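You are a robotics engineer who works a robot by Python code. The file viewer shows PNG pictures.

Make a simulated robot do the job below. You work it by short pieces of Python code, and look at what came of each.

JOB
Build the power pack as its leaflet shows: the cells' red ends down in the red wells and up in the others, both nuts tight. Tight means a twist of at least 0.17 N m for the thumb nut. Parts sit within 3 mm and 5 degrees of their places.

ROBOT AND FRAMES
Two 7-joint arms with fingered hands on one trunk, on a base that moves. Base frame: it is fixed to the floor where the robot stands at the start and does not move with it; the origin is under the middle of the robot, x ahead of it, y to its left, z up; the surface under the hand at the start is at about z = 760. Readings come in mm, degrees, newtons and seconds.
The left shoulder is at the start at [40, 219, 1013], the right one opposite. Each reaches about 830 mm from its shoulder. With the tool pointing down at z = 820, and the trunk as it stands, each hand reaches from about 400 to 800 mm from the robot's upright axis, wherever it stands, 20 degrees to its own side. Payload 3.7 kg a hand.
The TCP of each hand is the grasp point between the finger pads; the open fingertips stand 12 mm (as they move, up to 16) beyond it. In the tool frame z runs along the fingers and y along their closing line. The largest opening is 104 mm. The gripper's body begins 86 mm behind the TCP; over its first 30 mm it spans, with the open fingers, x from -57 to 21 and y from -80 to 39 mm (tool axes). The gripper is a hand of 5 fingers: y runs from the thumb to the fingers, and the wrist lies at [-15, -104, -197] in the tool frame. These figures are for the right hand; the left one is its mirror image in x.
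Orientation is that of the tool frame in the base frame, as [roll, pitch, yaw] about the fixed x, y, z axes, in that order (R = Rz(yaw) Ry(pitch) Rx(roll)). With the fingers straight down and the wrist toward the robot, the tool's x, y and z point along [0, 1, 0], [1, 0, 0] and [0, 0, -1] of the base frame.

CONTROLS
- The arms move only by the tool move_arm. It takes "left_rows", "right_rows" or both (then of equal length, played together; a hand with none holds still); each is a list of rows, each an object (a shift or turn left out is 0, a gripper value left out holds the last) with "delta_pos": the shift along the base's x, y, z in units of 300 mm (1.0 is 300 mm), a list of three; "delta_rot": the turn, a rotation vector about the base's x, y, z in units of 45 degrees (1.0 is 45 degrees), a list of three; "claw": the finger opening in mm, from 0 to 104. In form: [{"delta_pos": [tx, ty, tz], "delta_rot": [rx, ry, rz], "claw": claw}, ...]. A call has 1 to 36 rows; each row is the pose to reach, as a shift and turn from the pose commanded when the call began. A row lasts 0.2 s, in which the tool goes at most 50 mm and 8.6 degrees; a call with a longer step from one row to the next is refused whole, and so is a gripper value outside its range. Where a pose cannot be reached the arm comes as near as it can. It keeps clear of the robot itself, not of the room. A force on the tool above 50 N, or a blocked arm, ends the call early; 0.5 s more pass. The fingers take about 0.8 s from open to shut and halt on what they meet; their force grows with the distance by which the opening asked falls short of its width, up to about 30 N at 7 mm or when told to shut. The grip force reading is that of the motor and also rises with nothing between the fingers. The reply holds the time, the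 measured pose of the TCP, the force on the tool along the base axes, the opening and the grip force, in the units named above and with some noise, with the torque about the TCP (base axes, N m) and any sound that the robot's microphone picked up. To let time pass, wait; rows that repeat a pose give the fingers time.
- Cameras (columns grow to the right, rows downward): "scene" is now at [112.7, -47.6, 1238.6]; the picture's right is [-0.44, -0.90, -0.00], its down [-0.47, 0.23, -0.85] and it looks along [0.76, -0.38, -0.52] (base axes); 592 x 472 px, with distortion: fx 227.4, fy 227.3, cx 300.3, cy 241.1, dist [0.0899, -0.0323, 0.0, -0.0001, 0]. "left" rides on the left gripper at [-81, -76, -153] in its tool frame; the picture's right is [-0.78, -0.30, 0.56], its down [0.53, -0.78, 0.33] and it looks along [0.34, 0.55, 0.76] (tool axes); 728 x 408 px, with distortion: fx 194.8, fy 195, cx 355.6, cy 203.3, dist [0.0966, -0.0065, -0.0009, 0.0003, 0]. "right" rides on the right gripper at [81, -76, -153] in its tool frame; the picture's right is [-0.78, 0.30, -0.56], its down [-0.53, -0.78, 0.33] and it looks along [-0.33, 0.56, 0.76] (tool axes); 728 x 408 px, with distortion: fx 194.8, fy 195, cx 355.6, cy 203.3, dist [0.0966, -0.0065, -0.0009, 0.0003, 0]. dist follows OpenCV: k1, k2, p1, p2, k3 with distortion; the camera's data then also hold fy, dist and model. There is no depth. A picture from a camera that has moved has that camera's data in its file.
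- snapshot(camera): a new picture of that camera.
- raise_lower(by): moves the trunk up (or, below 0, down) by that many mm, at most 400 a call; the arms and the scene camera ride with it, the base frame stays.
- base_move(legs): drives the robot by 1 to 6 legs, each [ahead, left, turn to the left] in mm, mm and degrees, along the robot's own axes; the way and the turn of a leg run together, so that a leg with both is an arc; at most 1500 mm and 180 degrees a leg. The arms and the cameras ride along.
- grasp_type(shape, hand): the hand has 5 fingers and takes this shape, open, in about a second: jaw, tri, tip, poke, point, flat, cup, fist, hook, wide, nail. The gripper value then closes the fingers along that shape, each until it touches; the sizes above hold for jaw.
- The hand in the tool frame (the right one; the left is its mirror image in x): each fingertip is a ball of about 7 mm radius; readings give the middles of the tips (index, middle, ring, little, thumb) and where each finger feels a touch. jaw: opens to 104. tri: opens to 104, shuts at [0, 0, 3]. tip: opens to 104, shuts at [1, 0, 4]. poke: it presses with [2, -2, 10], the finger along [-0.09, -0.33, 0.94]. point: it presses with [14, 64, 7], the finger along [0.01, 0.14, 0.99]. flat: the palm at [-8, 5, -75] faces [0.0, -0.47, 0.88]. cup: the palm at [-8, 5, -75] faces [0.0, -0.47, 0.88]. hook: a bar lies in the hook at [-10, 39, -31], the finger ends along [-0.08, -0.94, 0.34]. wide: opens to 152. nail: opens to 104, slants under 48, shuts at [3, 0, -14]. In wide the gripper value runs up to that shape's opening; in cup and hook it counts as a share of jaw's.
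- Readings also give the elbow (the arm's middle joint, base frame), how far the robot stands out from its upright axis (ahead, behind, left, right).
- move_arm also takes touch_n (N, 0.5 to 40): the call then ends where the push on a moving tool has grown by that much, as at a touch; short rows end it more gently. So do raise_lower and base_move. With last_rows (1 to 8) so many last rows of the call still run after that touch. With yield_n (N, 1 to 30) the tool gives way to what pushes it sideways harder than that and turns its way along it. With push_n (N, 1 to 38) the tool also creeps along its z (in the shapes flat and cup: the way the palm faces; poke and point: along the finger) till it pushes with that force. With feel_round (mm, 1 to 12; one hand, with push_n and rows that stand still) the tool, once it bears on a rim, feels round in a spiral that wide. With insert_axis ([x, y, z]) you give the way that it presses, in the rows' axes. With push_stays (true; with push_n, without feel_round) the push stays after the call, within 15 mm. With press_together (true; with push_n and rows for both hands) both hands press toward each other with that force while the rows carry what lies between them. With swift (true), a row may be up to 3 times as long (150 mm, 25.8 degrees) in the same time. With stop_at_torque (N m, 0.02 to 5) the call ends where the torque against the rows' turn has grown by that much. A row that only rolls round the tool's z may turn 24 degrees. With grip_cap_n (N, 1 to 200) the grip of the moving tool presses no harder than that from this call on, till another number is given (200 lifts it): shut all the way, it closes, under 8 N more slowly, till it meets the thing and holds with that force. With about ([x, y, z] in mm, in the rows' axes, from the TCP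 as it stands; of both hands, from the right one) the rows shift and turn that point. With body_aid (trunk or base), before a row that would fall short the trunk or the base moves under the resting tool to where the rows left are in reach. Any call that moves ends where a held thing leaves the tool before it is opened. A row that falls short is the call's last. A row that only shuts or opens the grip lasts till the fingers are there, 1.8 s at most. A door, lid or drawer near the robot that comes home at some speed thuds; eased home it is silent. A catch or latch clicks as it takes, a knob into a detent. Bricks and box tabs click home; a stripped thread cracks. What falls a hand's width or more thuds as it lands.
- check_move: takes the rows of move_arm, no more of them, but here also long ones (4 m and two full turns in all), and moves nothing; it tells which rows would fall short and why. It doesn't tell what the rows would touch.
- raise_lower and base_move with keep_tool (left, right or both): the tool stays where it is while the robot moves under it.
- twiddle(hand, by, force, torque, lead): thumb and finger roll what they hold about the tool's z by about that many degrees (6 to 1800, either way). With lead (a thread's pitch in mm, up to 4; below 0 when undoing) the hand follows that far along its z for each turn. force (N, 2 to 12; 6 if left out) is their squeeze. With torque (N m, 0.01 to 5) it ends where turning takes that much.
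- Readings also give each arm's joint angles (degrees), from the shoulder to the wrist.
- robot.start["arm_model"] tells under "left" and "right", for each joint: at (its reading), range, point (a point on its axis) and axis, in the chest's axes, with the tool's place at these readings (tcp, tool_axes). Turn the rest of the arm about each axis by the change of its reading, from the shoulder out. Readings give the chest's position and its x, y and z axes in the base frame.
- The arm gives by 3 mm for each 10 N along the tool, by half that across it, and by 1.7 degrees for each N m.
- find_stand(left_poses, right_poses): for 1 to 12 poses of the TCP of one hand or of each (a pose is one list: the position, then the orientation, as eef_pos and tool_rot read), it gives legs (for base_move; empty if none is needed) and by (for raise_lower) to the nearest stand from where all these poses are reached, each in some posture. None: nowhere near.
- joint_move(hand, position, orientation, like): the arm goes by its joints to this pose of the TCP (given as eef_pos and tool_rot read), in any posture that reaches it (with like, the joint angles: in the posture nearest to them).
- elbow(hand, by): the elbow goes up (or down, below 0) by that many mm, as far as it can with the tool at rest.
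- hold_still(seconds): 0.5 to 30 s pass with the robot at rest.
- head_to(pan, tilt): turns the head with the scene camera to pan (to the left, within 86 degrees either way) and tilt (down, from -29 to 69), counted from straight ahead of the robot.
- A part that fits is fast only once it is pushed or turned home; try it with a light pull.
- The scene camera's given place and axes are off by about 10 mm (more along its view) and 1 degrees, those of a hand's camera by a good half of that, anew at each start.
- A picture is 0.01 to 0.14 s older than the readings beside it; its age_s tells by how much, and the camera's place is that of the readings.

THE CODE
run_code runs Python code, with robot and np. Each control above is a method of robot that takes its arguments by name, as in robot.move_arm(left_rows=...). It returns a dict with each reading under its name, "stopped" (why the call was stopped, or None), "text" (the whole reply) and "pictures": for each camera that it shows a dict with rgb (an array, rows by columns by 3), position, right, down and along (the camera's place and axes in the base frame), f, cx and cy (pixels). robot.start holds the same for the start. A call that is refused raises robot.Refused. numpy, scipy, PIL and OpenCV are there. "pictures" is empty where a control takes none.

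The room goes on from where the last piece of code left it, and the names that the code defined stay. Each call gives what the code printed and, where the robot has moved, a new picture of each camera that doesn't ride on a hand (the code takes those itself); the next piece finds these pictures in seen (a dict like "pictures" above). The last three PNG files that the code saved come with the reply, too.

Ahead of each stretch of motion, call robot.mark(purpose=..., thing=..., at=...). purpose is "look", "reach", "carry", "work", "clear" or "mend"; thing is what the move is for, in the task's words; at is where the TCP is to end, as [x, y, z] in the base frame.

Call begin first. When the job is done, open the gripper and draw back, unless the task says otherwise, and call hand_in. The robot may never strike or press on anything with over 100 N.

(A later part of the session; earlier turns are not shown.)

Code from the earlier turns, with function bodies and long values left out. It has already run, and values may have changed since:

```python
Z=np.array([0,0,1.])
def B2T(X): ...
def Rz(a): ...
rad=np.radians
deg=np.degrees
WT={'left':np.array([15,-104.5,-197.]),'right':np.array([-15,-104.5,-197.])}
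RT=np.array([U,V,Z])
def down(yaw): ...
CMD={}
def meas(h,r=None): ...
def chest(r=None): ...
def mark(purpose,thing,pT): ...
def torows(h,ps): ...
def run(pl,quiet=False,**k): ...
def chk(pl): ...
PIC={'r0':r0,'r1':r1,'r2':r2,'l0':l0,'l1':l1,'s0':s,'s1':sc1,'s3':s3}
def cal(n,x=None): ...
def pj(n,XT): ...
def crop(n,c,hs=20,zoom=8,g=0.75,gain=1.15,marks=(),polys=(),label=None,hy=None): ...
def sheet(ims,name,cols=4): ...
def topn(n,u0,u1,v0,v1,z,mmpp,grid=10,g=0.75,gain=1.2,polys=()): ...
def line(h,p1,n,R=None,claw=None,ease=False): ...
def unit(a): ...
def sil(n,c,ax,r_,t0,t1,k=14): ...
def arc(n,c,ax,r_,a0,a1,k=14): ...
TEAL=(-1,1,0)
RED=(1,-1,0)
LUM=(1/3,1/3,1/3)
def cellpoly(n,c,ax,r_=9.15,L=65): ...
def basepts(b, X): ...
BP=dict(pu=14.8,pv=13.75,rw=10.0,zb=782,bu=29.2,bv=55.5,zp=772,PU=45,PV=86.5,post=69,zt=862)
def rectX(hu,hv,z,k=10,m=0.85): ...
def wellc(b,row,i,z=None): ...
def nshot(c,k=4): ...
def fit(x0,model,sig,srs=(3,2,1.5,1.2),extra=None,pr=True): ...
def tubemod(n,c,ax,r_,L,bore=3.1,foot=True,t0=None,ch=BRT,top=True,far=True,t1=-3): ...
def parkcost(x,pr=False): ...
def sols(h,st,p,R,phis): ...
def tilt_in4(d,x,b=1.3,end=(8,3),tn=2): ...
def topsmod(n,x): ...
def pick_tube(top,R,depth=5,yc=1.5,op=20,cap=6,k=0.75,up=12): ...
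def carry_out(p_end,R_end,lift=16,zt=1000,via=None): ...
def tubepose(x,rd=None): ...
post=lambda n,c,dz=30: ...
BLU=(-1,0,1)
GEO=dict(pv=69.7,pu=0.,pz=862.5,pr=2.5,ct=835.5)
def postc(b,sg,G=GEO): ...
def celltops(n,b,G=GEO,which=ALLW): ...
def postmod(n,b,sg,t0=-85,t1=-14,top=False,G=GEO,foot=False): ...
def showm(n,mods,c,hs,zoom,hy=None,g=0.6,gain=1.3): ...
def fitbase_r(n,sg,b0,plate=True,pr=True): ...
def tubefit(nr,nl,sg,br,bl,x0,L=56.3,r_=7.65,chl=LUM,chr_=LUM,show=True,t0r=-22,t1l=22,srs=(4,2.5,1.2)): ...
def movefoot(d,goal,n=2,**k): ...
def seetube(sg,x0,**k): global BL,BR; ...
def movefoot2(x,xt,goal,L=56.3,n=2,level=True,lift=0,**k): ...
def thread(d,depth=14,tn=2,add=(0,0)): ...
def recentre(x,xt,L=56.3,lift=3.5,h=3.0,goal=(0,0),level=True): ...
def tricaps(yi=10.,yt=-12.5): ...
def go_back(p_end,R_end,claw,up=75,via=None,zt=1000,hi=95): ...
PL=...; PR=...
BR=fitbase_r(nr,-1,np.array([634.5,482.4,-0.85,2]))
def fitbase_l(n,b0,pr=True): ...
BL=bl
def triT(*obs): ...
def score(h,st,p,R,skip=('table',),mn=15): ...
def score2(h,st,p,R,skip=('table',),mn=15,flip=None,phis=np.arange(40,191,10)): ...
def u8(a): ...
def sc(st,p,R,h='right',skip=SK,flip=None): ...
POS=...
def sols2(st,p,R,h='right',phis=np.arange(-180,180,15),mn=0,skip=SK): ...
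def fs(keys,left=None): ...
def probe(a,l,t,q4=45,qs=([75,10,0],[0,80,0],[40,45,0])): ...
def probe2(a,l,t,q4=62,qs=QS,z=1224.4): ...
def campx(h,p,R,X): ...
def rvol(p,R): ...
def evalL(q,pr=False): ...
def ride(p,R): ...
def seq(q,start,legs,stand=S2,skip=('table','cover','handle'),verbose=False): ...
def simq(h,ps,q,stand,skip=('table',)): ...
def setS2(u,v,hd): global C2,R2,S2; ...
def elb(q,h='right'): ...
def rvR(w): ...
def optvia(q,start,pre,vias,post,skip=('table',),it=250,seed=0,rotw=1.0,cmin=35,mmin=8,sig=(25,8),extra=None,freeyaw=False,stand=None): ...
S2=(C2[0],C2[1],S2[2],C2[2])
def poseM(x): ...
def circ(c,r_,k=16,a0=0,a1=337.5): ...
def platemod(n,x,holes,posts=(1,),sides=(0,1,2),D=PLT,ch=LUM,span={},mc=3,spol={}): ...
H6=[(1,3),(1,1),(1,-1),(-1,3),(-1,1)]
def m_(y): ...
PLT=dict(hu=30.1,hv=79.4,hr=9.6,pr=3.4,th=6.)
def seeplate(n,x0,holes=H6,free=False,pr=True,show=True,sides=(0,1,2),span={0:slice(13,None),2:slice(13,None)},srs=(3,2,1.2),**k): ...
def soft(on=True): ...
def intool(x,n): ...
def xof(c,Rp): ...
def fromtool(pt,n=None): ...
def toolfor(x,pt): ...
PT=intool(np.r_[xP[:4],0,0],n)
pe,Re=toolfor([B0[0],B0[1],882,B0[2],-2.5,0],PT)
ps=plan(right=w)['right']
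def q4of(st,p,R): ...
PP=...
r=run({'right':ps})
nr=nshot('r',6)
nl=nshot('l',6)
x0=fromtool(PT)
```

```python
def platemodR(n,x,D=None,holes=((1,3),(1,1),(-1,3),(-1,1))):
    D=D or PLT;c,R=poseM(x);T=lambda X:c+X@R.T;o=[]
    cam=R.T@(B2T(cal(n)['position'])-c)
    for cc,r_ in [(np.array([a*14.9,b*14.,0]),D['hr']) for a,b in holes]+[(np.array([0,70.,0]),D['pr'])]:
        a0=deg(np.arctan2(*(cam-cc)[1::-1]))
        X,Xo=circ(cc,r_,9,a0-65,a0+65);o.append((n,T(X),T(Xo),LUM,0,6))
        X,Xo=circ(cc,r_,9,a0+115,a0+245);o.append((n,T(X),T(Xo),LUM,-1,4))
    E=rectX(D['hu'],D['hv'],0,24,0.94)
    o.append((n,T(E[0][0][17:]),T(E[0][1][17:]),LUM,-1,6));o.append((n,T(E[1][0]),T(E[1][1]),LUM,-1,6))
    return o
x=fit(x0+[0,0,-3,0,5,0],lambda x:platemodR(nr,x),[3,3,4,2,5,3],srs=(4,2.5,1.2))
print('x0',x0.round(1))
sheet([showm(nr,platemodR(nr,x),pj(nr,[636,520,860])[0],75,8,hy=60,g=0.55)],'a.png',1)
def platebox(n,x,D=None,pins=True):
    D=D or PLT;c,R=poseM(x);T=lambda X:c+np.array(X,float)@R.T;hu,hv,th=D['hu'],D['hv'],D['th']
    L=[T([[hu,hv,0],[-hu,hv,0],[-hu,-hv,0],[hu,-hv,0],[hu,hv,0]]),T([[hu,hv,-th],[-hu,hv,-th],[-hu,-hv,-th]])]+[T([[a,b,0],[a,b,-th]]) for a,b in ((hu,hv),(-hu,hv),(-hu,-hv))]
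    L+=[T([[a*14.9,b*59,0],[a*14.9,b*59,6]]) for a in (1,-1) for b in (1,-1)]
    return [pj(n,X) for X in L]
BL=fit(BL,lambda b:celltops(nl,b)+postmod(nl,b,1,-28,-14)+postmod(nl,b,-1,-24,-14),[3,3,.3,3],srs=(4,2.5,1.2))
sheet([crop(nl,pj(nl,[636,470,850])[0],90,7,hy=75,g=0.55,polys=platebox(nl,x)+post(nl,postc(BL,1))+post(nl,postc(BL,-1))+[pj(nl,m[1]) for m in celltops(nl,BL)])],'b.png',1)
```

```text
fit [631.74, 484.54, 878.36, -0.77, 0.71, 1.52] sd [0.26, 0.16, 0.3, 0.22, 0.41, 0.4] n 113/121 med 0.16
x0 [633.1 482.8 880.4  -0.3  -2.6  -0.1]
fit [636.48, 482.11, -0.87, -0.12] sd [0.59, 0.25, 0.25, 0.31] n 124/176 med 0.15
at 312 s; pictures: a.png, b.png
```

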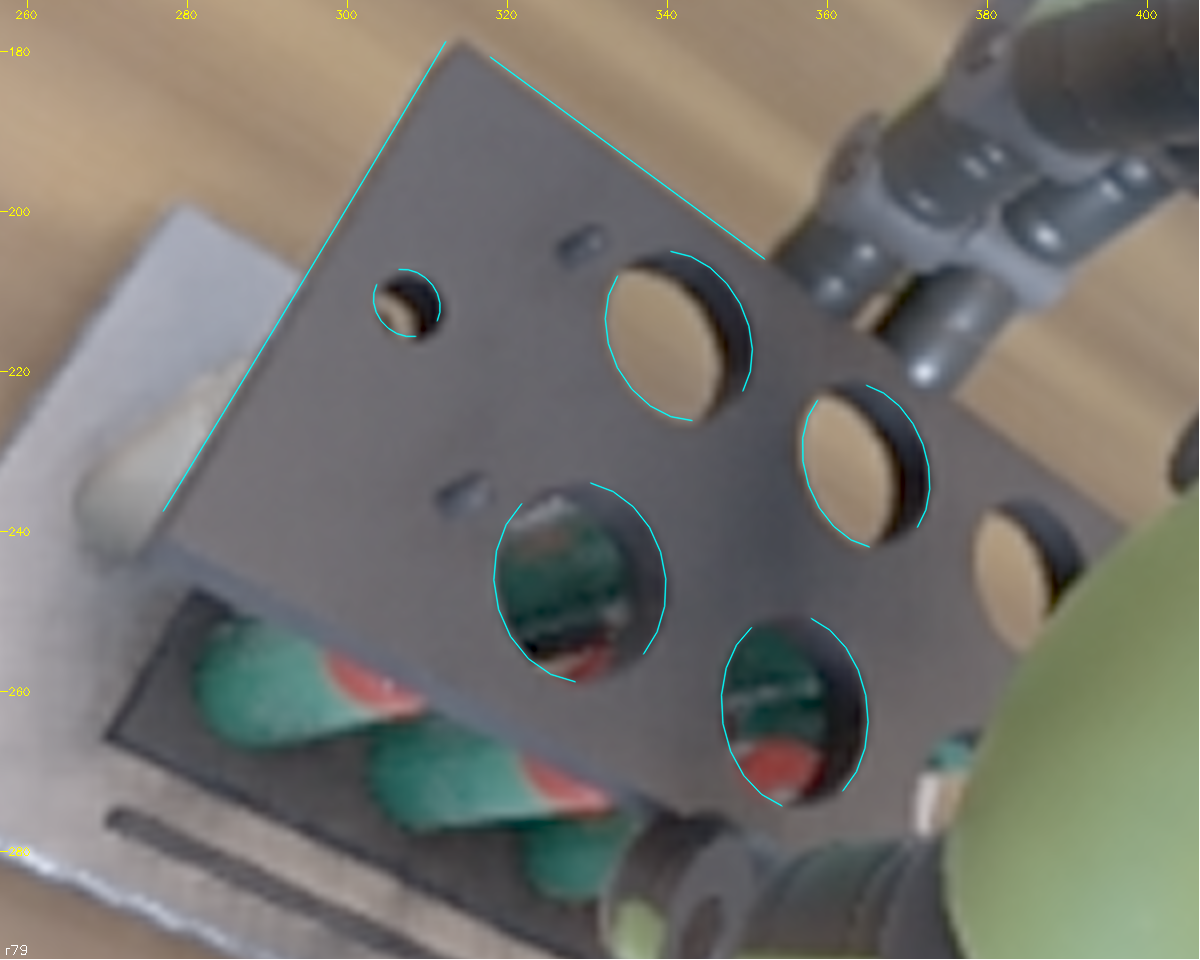

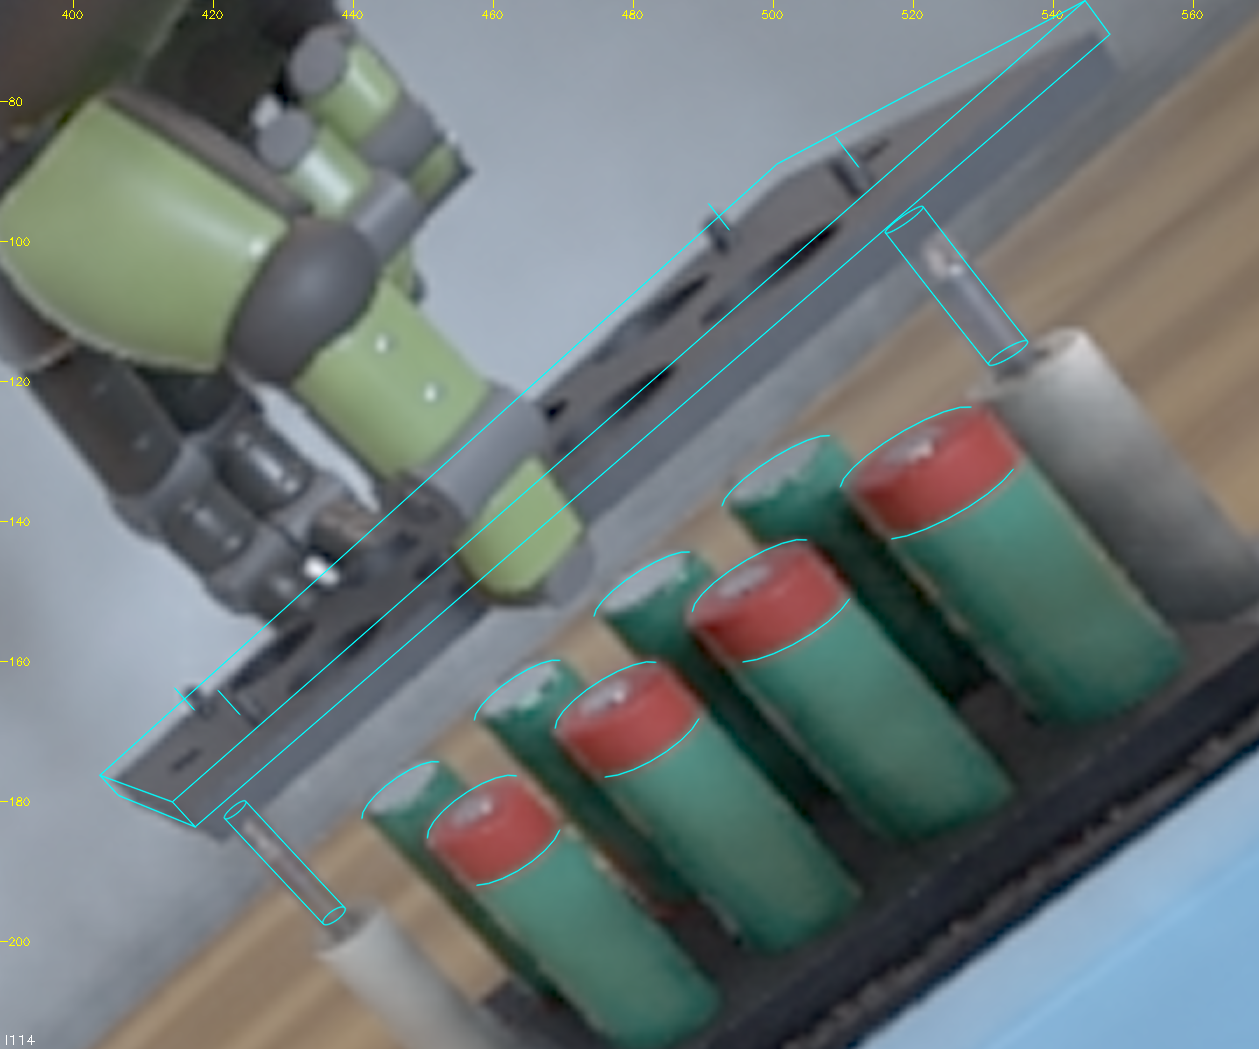

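```python
def absx(xr,b):
    c,R=poseM(xr);Rb=Rz(rad(b[2]));return xof(Rb@c+[b[0],b[1],b[3]],Rb@R)
def seg(a,b,out,k=12,t0=0.04,t1=0.96):
    a=np.array(a,float);b=np.array(b,float);X=a+np.outer(np.linspace(t0,t1,k),b-a);return X,X+np.array(out,float)
def platemodL(n,x,D=None):
    D=D or PLT;c,R=poseM(x);T=lambda X:c+X@R.T;hu,hv,th=D['hu'],D['hv'],D['th'];o=[]
    def add(s,ch,pol,mc): o.append((n,T(s[0]),T(s[1]),ch,pol,mc))
    add(seg([-hu,hv,-th],[-hu,32,-th],[0,0,-1]),LUM,-1,6);add(seg([-hu,2,-th],[-hu,-hv,-th],[0,0,-1],18),LUM,-1,6)
    add(seg([-hu,hv,0],[-hu,34,0],[0,0,1]),BLU,1,2.5);add(seg([-hu,0,0],[-hu,-hv,0],[0,0,1],18),BLU,1,2.5)
    add(seg([hu,hv,0],[hu,40,0],[0,0,1],10),LUM,-1,8);add(seg([hu,-15,0],[hu,-hv,0],[0,0,1],14),LUM,-1,8)
    add(seg([hu,-hv,0],[-hu,-hv,0],[0,-1,1],14),LUM,-1,8)
    add(seg([hu,hv,-th],[-hu,hv,-th],[0,1,-1],10),LUM,-1,8)
    add(seg([hu,hv,0],[hu,hv,-th],[0,1,0],4,.25,.75),LUM,-1,8);add(seg([-hu,-hv,0],[-hu,-hv,-th],[0,-1,0],5,.2,.8),LUM,-1,6)
    return o
def basemodR(n,b):
    o=[];z=771+b[3];E=rectX(46.3,88.4,z,20,0.92)
    for k,sl in ((2,slice(3,None)),(1,slice(None))): o.append((n,basepts(b,E[k][0][sl]),basepts(b,E[k][1][sl]),(-1,0,1),1,6))
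    E=rectX(BP['bu'] if 'bu' in BP else 30,BP['bv'] if 'bv' in BP else 56,780.6+b[3],14,.9)
    return o
print(BP)
b=fit(BR,lambda b:basemodR(nr,b),[3,3,1,.05],srs=(4,2.5,1.2))
ml=platemodL(nl,x+[1,-1,-3,0,0,0])
sheet([crop(nr,pj(nr,[610,530,790])[0],75,8,hy=65,g=0.6,polys=[pj(nr,m[1]) for m in basemodR(nr,b)]+[pj(nr,basepts(b,np.array([[30,56,780.6],[-30,56,780.6],[-30,-56,780.6]])+[0,0,b[3]]))]+sum([cellpoly(nr,wellc(b[:3],'front',i)*[1,1,0]+[0,0,835.5+b[3]],Z,9.1,55) for i in range(2)],[]))],'a.png',1)
```

```text
{'pu': np.float64(14.855163680932638), 'pv': np.float64(14.013536672791638), 'rw': np.float64(9.748664292321166), 'zb': np.float64(780.6096400133343), 'bu': 30, 'bv': 56, 'zp': 771, 'PU': 46.3, 'PV': 88.4, 'post': 69, 'zt': 862}
fit [634.76, 482.69, -1.02, 1.71] sd [0.13, 0.13, 0.14, 0.05] n 37/37 med 0.06
at 312 s; pictures: a.png
```

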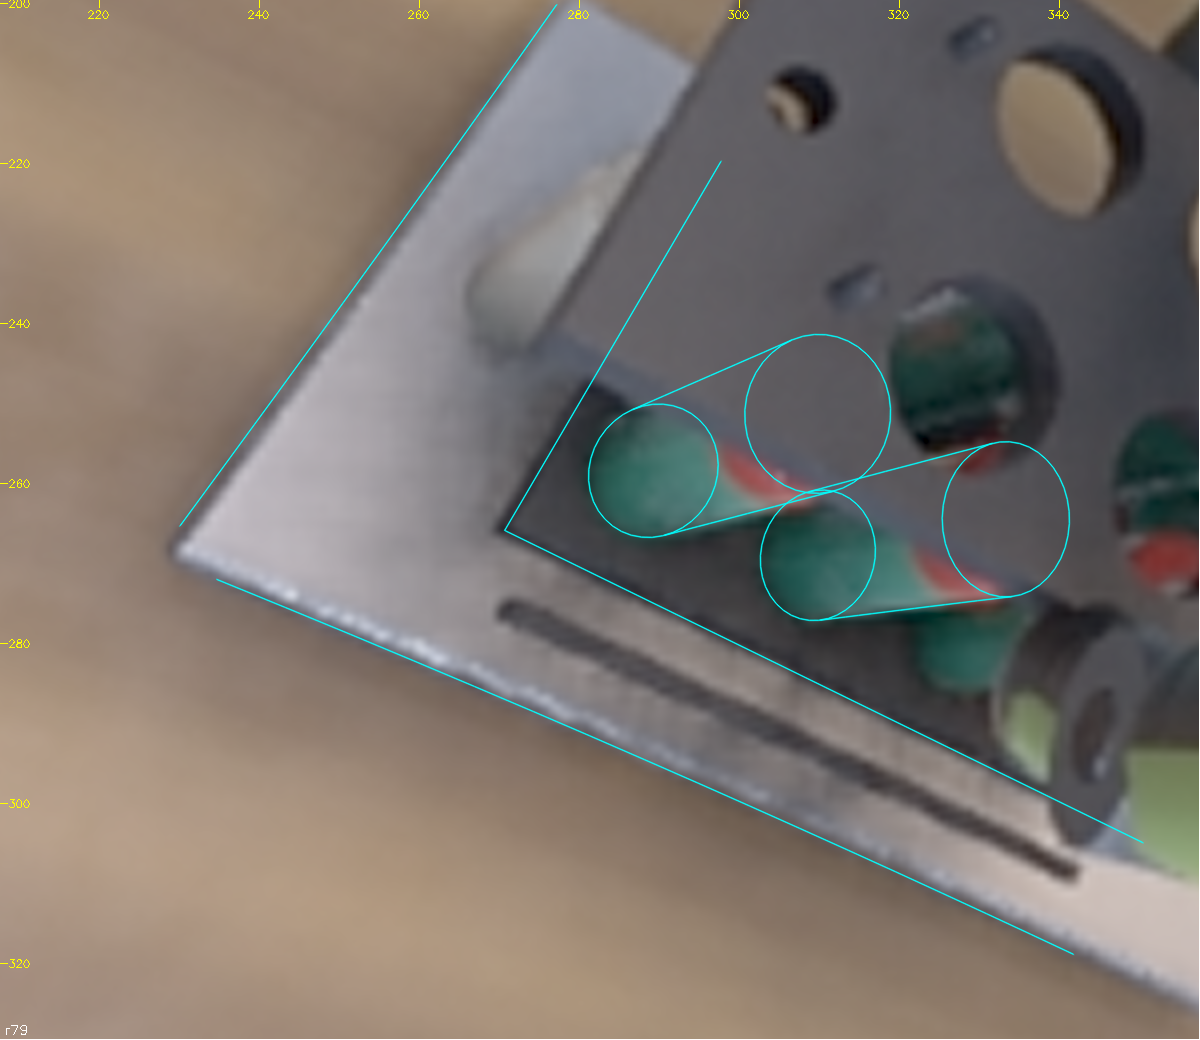

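```python
def basemodR(n,b,cells=(0,1),sl2=slice(3,None)):
    o=[];z=771+b[3];E=rectX(46.3,88.4,z,20,0.92)
    for k,sl in ((2,sl2),(1,slice(None))): o.append((n,basepts(b,E[k][0][sl]),basepts(b,E[k][1][sl]),(-1,0,1),1,6))
    for i in cells:
        c=wellc(b[:3],'front',i)*[1,1,0]+[0,0,835.5+b[3]]
        o.append((n,*arc(n,c-Z*54.8,Z,9.1,-75,75,8),TEAL,1,8))
        for X,Xo in sil(n,c,Z,9.1,-52,-22,6):
            if X[0,0]<c[0]: o.append((n,X,Xo,TEAL,1,8))
        X,Xo=arc(n,c-Z*10.8,Z,9.1,-25,25,4);o.append((n,X,X-Z,RED,1,25))
    return o
def basemodL(n,b): return celltops(n,b)+postmod(n,b,1,-28,-14)+postmod(n,b,-1,-24,-12)
def fitplate(nr,nl,xr,show=True,srs=(3,2,1.2),thfree=False,bl=basemodL,br=basemodR):
    global BR,BL
    def m(y):
        D=dict(PLT,th=y[14])
        return platemodR(nr,absx(y[:6],y[6:10]),D)+br(nr,y[6:10])+platemodL(nl,absx(y[:6],y[10:14]),D)+bl(nl,y[10:14])
    y=fit(np.r_[xr,BR,BL,PLT['th']],m,[4,4,4,2,3,3]+[3,3,.5,3]+[1,1,.2,1]+[2 if thfree else .02],srs=srs,pr=False,extra=lambda y:[(y[8]-y[12])/0.3])
    BR=y[6:10];BL=y[10:14];c,R=poseM(y[:6]);o={}
    for sg in (1,-1): o[sg]=c+R@[0,70*sg,-y[14]]-[0,70*sg,GEO['pz']]
    print('rel',y[:6].round(2).tolist(),'BR',BR.round(1),'BL',BL.round(1),'th %.1f'%y[14]);print(' hole-post L',o[1].round(2).tolist(),'R',o[-1].round(2).tolist())
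    if show:
        M=m(y);sheet([showm(nr,M,pj(nr,[620,520,835])[0],80,7,hy=70,g=0.55),showm(nl,M,pj(nl,[636,470,850])[0],85,7,hy=70,g=0.55)],'a.png',1)
    return y[:6],o,y[14]
BR=b;xr,o,th=fitplate(nr,nl,[-3,1.5,875.5,0.2,0.7,1.5],thfree=True)
```

```text
rel [-2.68, 1.4, 874.76, 0.39, 0.74, 0.33] BR [634.6 482.9  -1.    3.2] BL [637.2 481.7  -1.   -0.4] th 7.9
 hole-post L [-3.2, 1.5, 7.1] R [-2.25, 1.51, 5.28]
at 312 s; pictures: a.png
```

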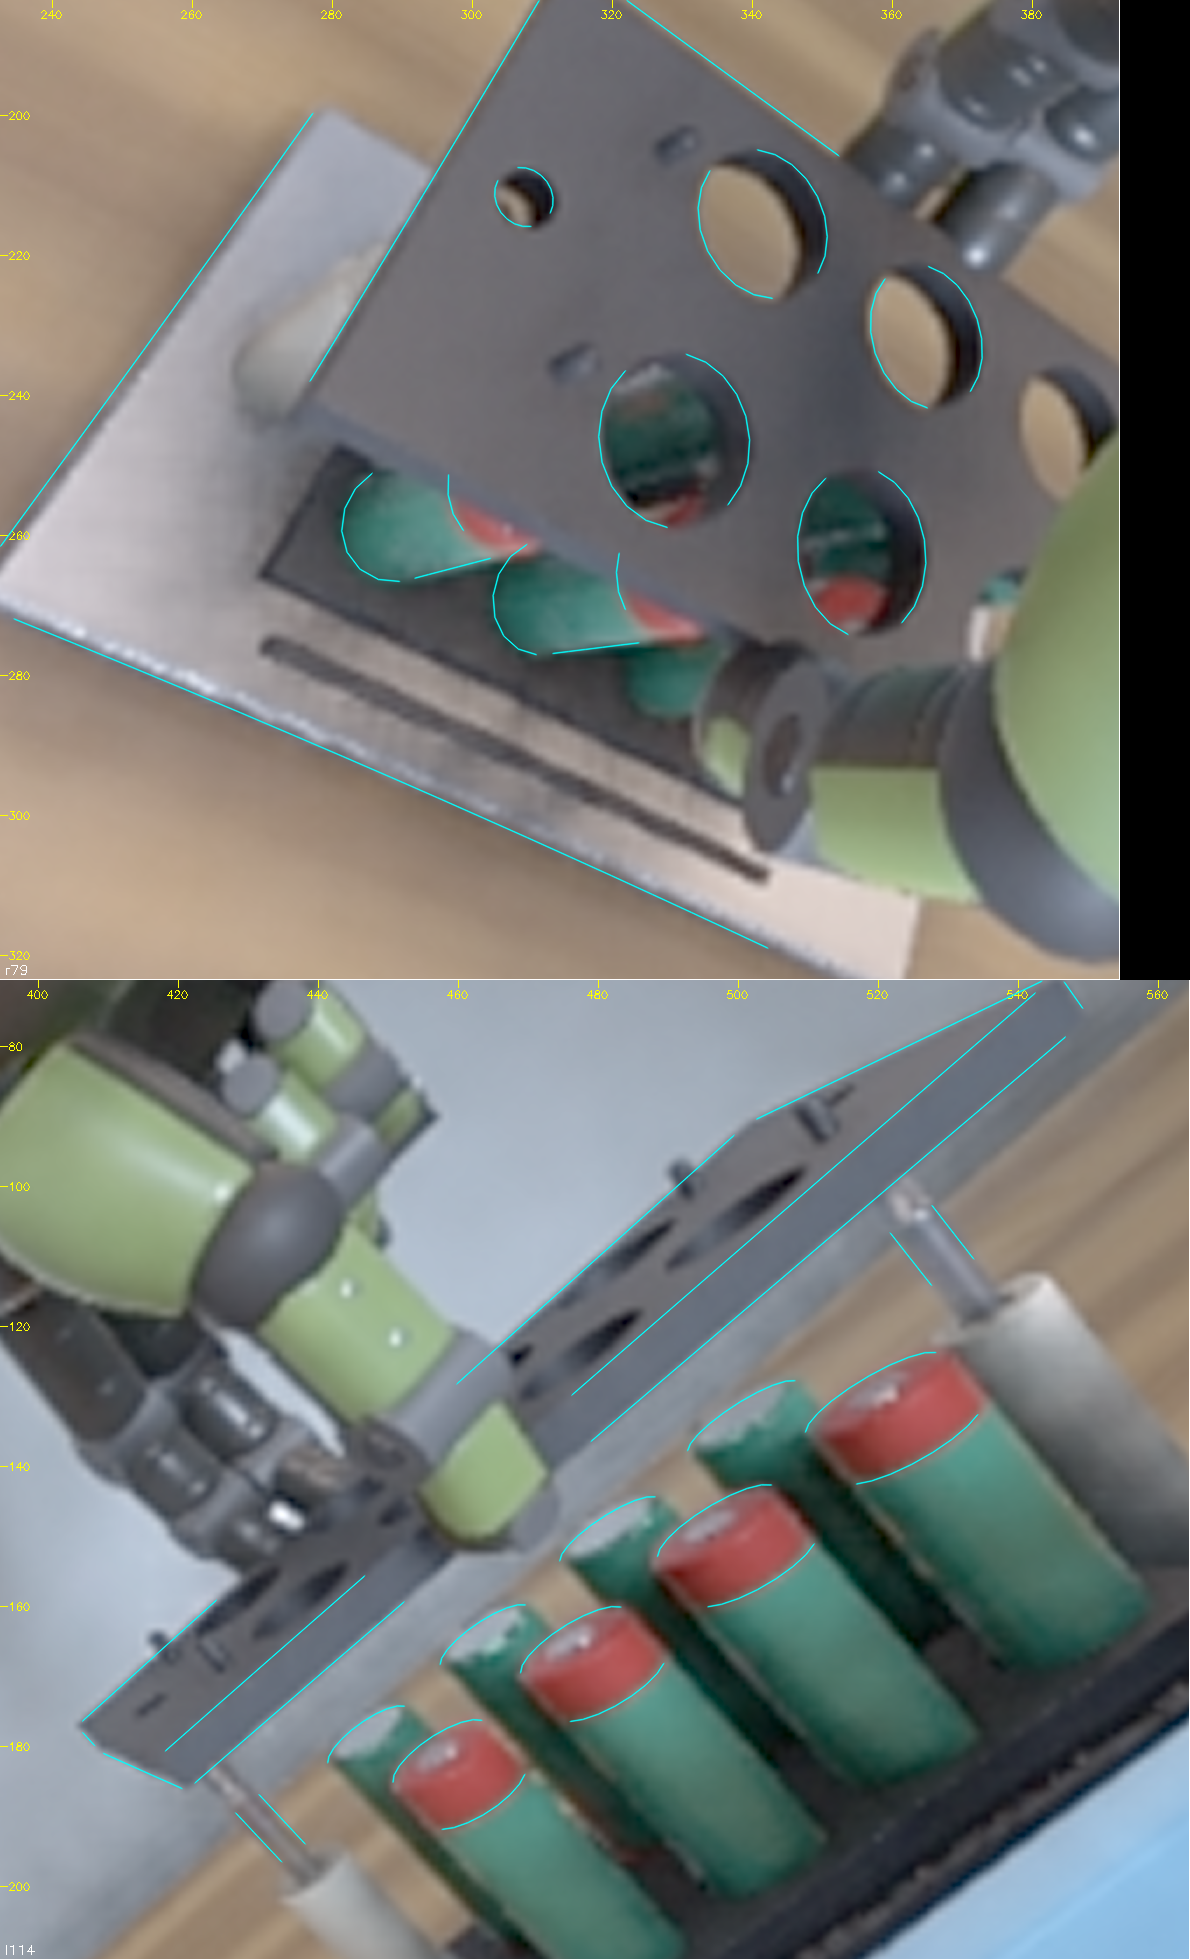

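```python
PLT['th']=8.0
def rigid(xr,goal,h='right'):
    c0,Ra=poseM(absx(xr,BL));c1,Rb=poseM(absx(goal,BL));dR=Rb@Ra.T;pm,_=meas(h)
    return CMD[h][0]+(c1+dR@(pm-c0)-pm),dR@CMD[h][1]
def moverel(xr,goal,n=2,**k):
    p1,R1=rigid(xr,goal);return run(line('right',p1,n,R1,ease=True),**k)
r=moverel(xr,[0,0.7,873.0,0,-1.2,0.2],2)
nr=nshot('r',6);nl=nshot('l',6);xr,o,_=fitplate(nr,nl,[0,0,873,0,-1.2,0.2])
```

```text
t 313.8 chest [ 138.6  101.6 1225.2] hd 39.8 ['right_touch: [[8.4, 30.3, 4.3], [-7.9, 30.0, 3.5], -, -, [0.1, -30.9, 2.9]]', "right joints allow a turn about the tool's z of: [0.0, -100.0]"]
  right [637.3 500.  874.3] err [-1.9  1.1 -1.4] [-0.1 -0.5  0.4] F [-0.8  0.2 -0.3] w 55.1 g 7.5 | q [66, -18, -53, 23, 3, -81, 80] phi 43 clr 121 bin14
rel [0.44, -0.04, 873.12, 0.16, -1.11, -0.09] BR [636.  483.7  -1.    3.7] BL [637.3 481.8  -1.1  -0.5] th 8.0
 hole-post L [0.26, -0.21, 3.07] R [0.64, -0.18, 5.78]
at 314 s; pictures: scene, a.png
```

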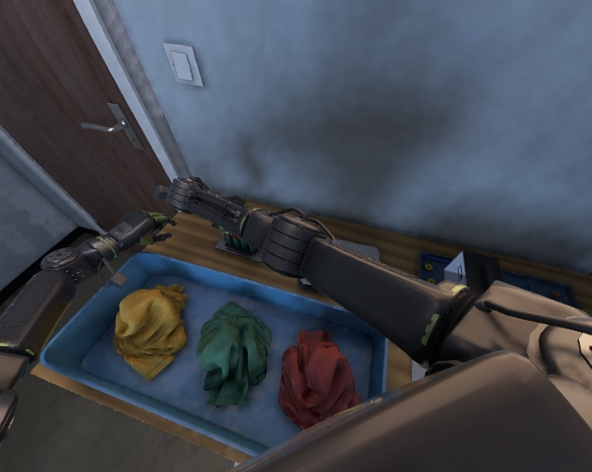

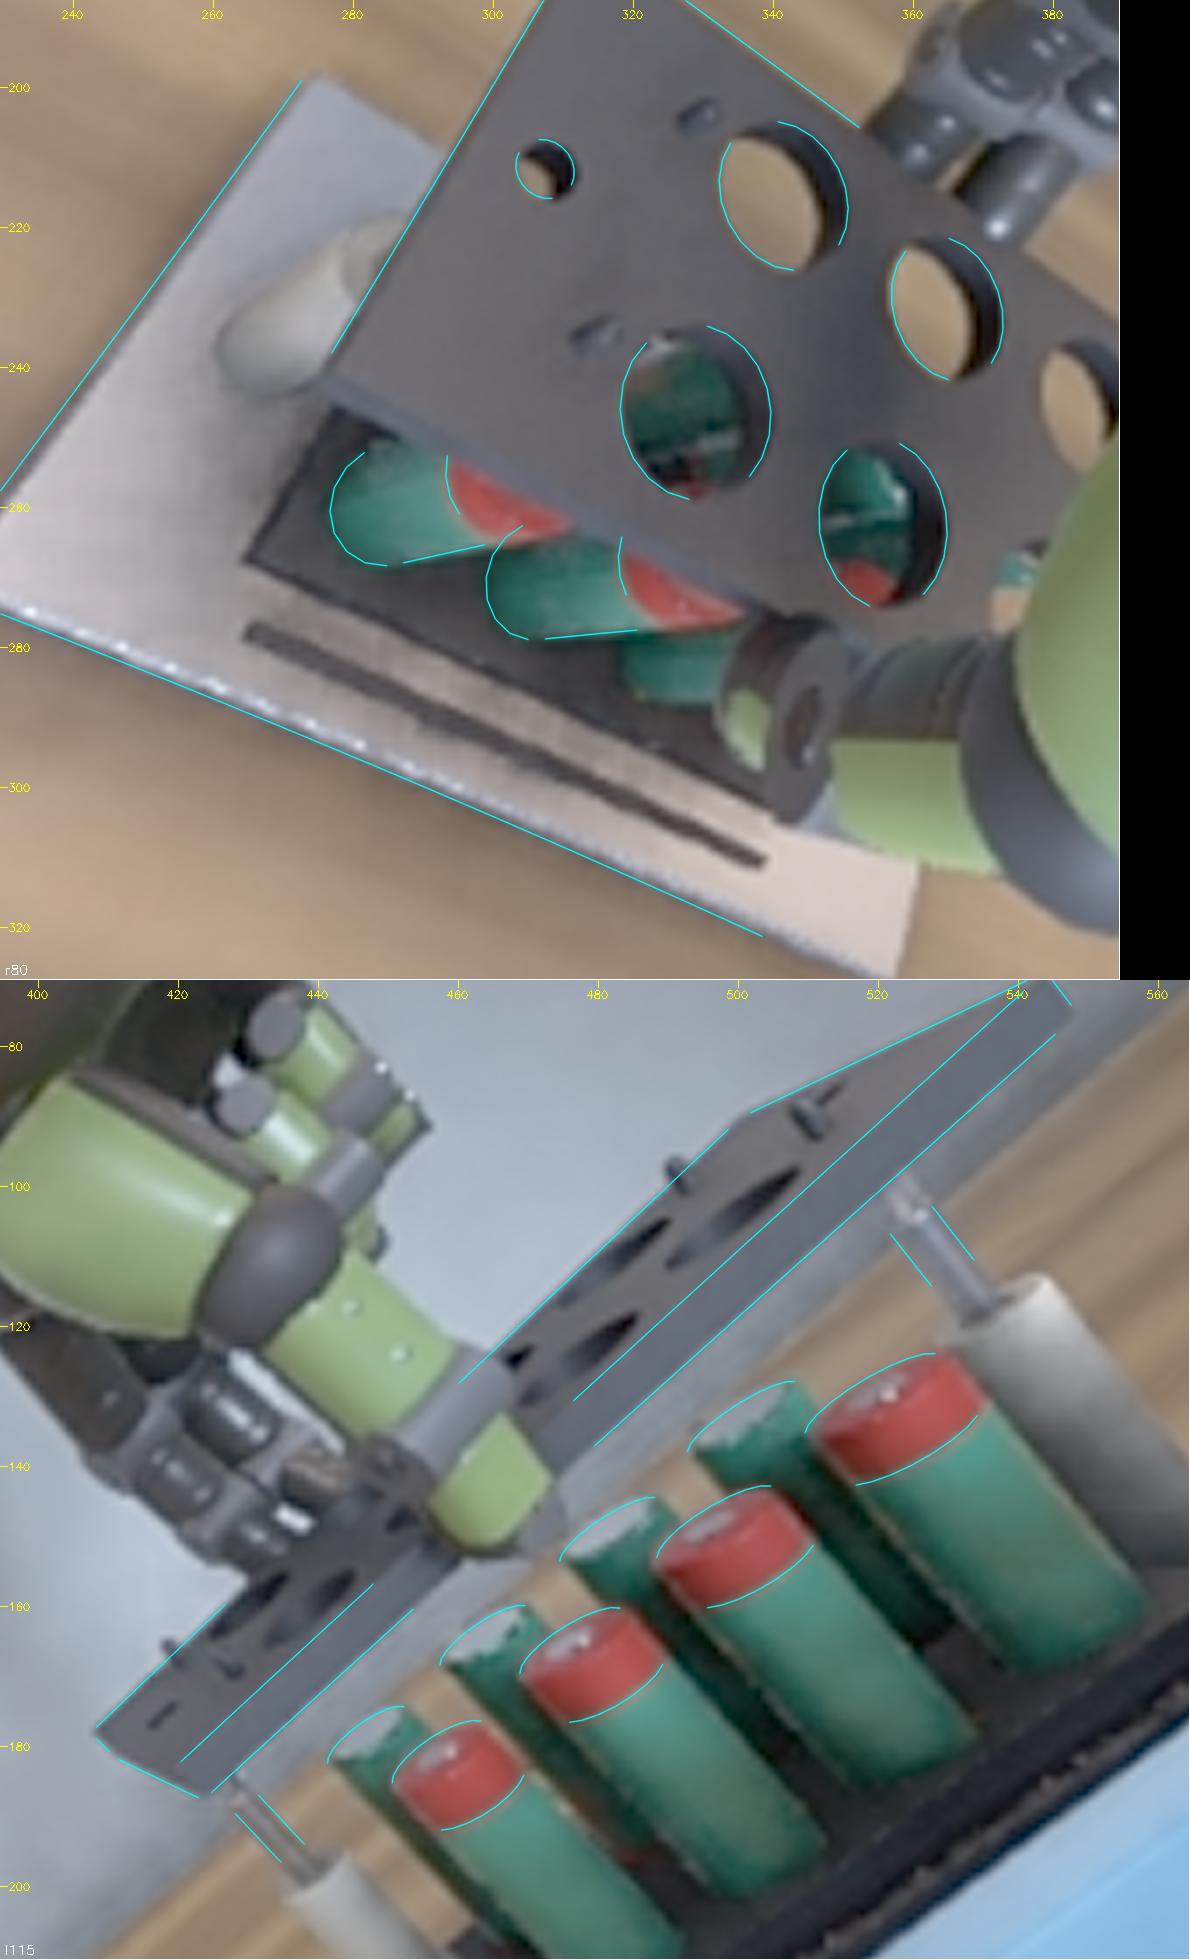

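```python
goals=[[0.1,0,871.0,0.05,-1.1,0],[0.1,0,868.5,0.05,-1.0,0],[0.1,0,865.5,0.05,-0.6,0],[0.1,0,861,0.05,0,0],[0.1,0,853,0.05,0.8,0],[0.1,0,845,0.05,1.4,0],[0.1,0,835,0.05,2.2,0]]
ps=[rigid(xr,g)+(None,) for g in goals]
Cc=chest()[0];st=(Cc[0],Cc[1],39.8,Cc[2]);print([('%.0f/%.1f'%q4of(st,*p[:2])) for p in [CMD['right']]+ps])
chk({'right':ps})
```

```text
['21/607.2', '20/607.8', '19/608.2', '20/607.7', '21/607.0', '22/606.6', '21/607.1', '20/607.6']
7 rows; every row is in reach
at 314 s; pictures: scene
```

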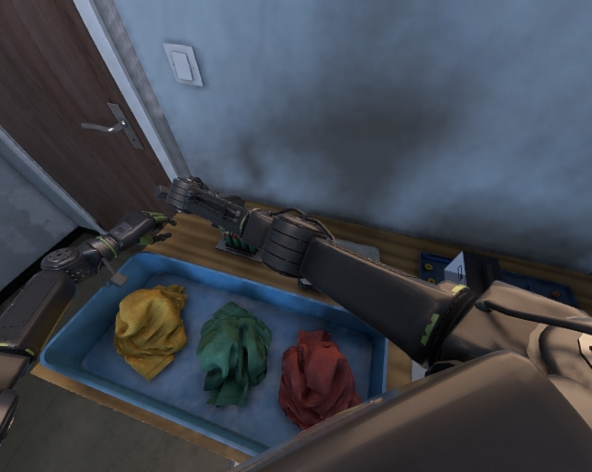

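```python
r=run({'right':ps[:4]},touch_n=2)
nr=nshot('r',6);nl=nshot('l',6)
def basemodL2(n,b): return celltops(n,b,which=[('front',i) for i in range(4)])+postmod(n,b,1,-31,-24)+postmod(n,b,-1,-28,-21)
xr,o,_=fitplate(nr,nl,[0,0,862,0,0,0],srs=(5,2.5,1.2),bl=basemodL2)
```

```text
t 315.3 chest [ 138.8  102.  1224.2] hd 39.8 ['right_touch: [[8.6, 29.9, 3.2], [-8.0, 30.5, 3.5], -, -, [-0.1, -30.0, 3.2]]', "right joints allow a turn about the tool's z of: [0.0, -100.0]"]
  right [636.3 498.4 863.7] err [-2.6 -0.6 -0.2] [-0.3  0.   0.3] F [-0.3  0.5 -0.2] w 55.1 g 8.1 | q [68, -17, -65, 23, 15, -79, 84] phi 55 clr 114 bin14
rel [0.1, 0.16, 862.08, -0.35, 0.13, 0.41] BR [634.7 483.7  -1.    1.4] BL [637.4 481.7  -1.2  -0.6] th 8.0
 hole-post L [0.47, 0.18, -6.47] R [-0.39, 0.18, -6.78]
at 315 s; pictures: scene, a.png
```

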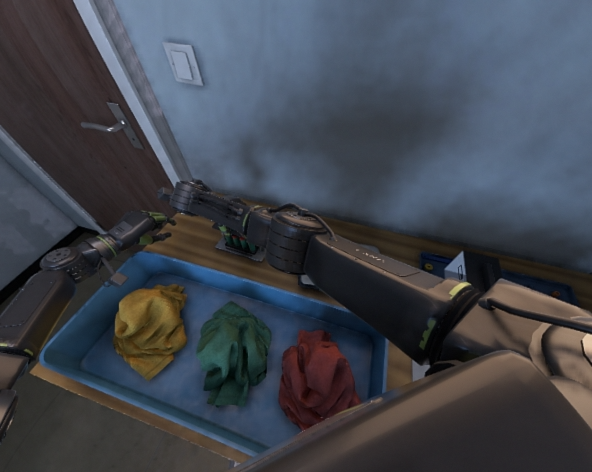

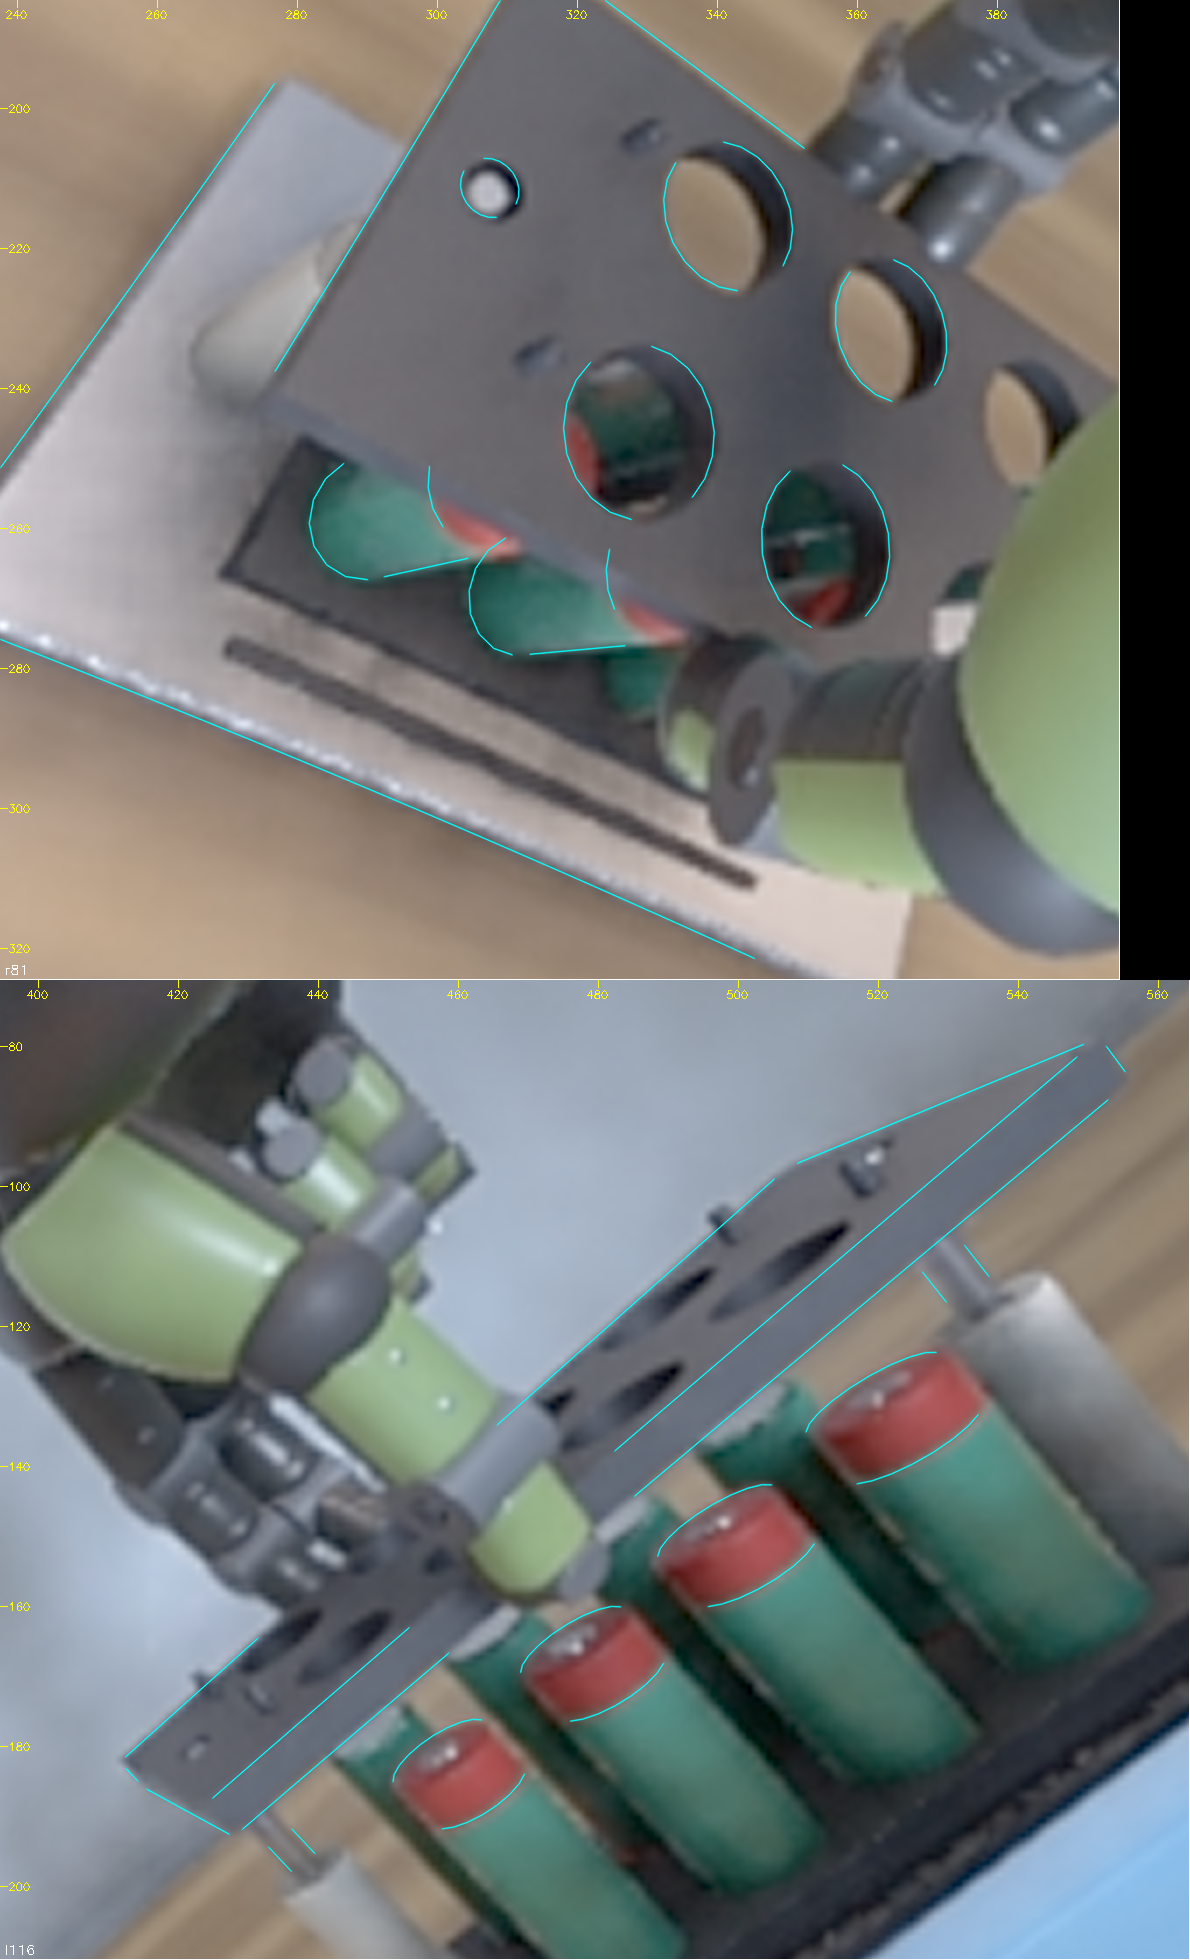

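```python
goals=[[0,0,855,0,0.6,0.2],[0,0,848,0,1.0,0.1],[0,0,843.5,0,1.2,0],[0,0,840,0,1.3,0],[0,0,837,0,1.5,0],[0,0,834,0,1.7,0]]
ps=[rigid(xr,g)+(None,) for g in goals];print([('%.0f/%.1f'%q4of(st,*p[:2])) for p in ps])
r=run({'right':ps},touch_n=3)
nr=nshot('r',6);nl=nshot('l',6)
sheet([crop(nr,pj(nr,[625,515,830])[0],80,7,hy=70,g=0.55),crop(nl,pj(nl,[636,470,830])[0],85,7,hy=70,g=0.55,polys=platebox(nl,absx([0,0,835.5,0,0,0],BL)))],'a.png',1)
```

```text
['22/606.5', '21/607.2', '20/607.8', '18/608.6', '18/608.9', '17/609.2']
t 317.1 chest [ 138.6  101.9 1224.6] hd 39.8 ['right_touch: [[9.1, 30.4, 3.5], [-8.9, 29.9, 3.4], -, -, [0.4, -30.3, 2.4]]', "right joints allow a turn about the tool's z of: [0.0, -100.0]"]
  right [637.7 500.3 836.6] err [-1.   1.6  0.3] [-0.3 -0.   0.3] F [-0.5 -0.3  0.7] w 55.1 g 8.1 | q [67, -18, -75, 17, 23, -72, 87] phi 65 clr 98 bin14
at 317 s; pictures: scene, a.png
```

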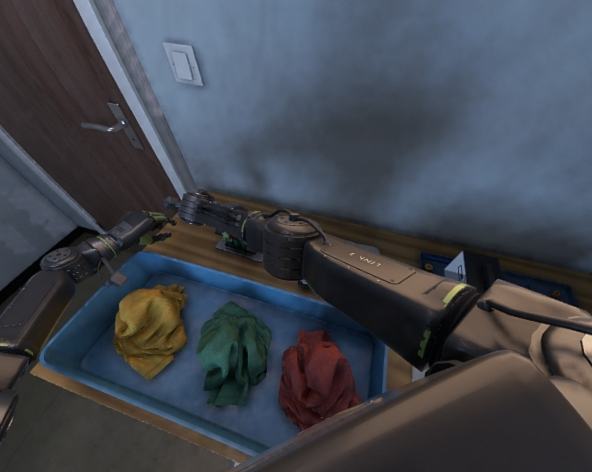

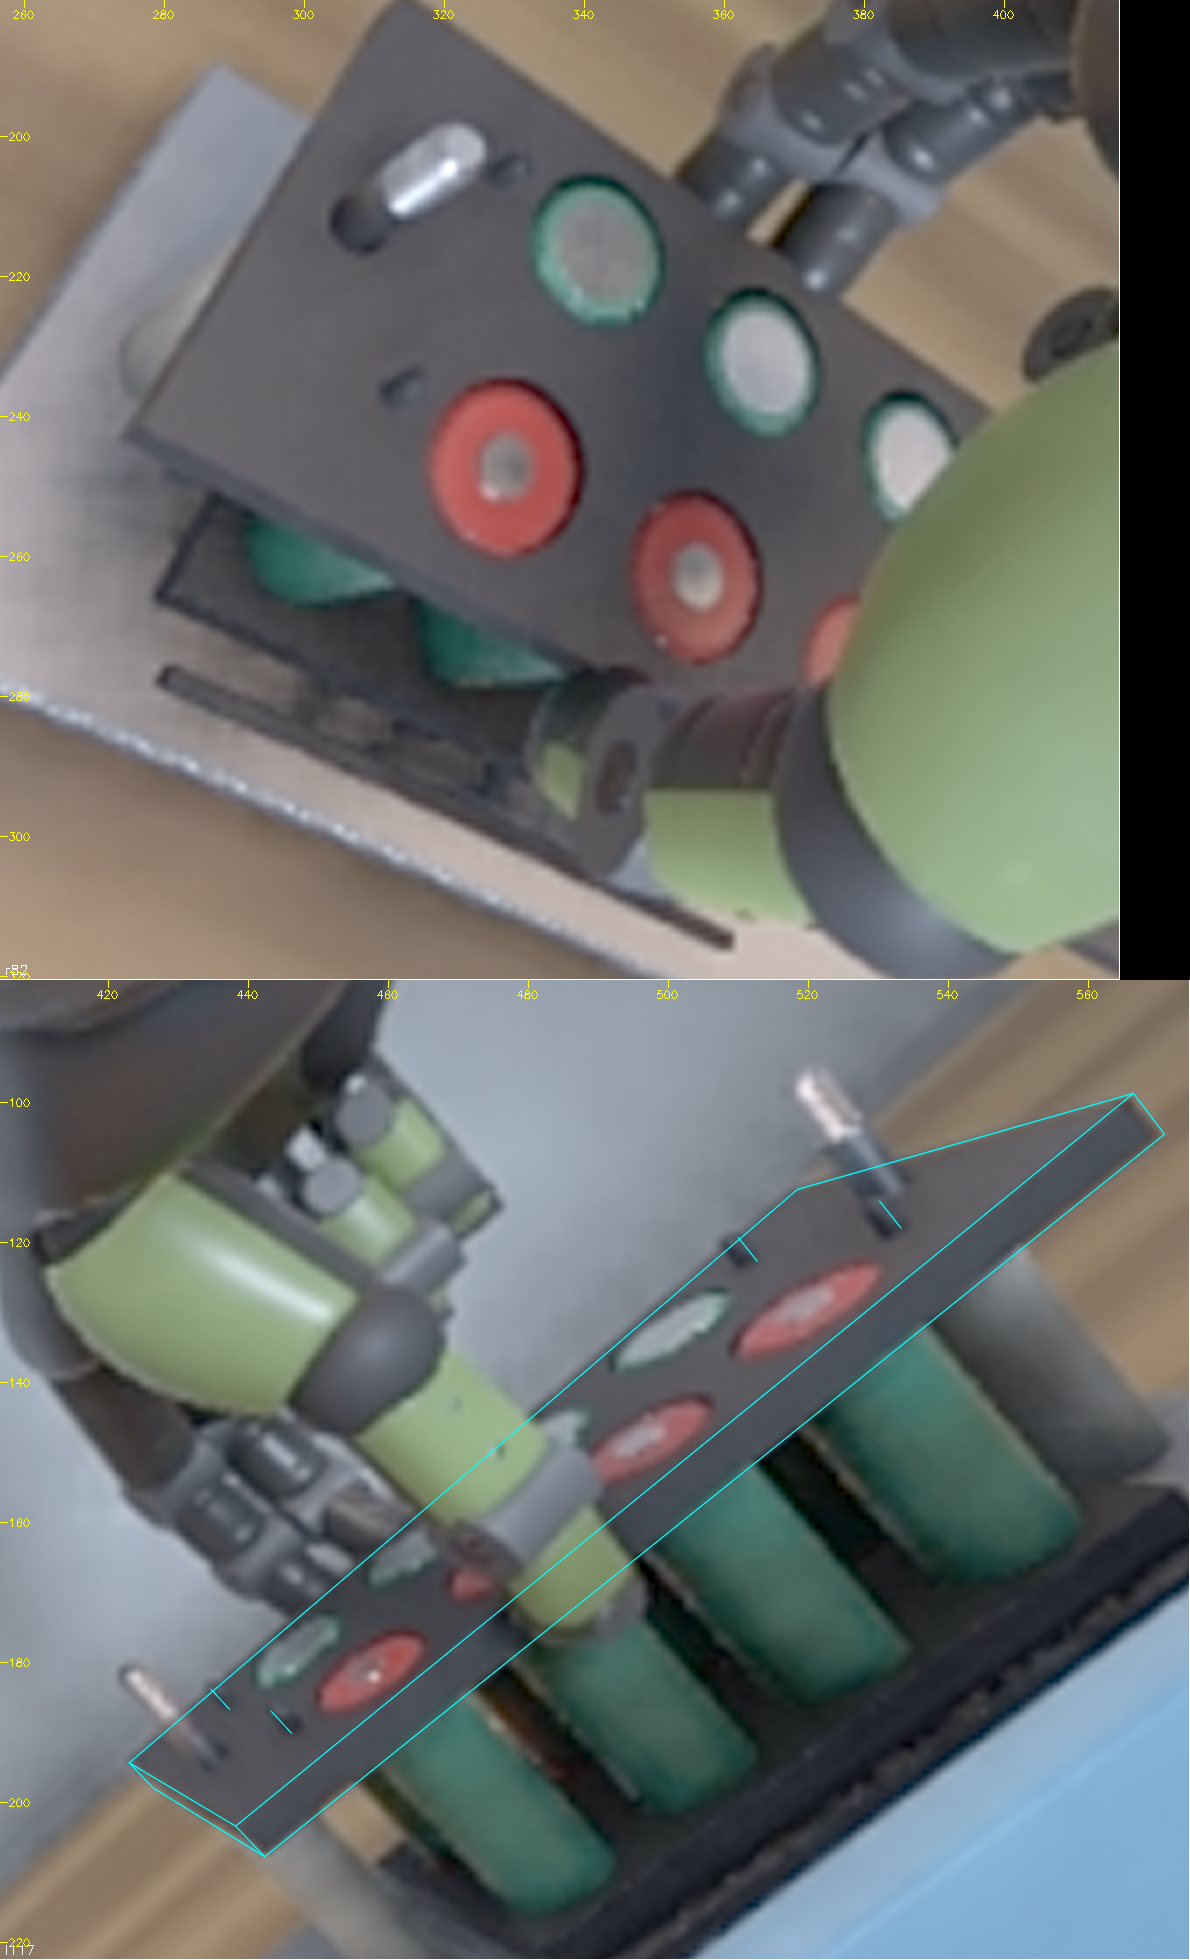

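```python
ims=[topn('r73',580,800,-300,-140,891,0.3,grid=10,g=0.5,gain=1.4),topn('r2',580,800,-300,-140,891,0.3,grid=10,g=0.5,gain=1.4),topn('r74',580,800,-300,-140,870,0.3,grid=10,g=0.5,gain=1.4)]
sheet(ims,'a.png',3)
ims=[topn('r73',580,800,-300,-140,870,0.3,grid=10,g=0.5,gain=1.4),topn('r2',580,800,-300,-140,870,0.3,grid=10,g=0.5,gain=1.4),topn('r73',580,800,-300,-140,764,0.3,grid=10,g=0.6,gain=1.3)]
sheet(ims,'b.png',3)
```

```text
at 317 s; pictures: a.png, b.png
```

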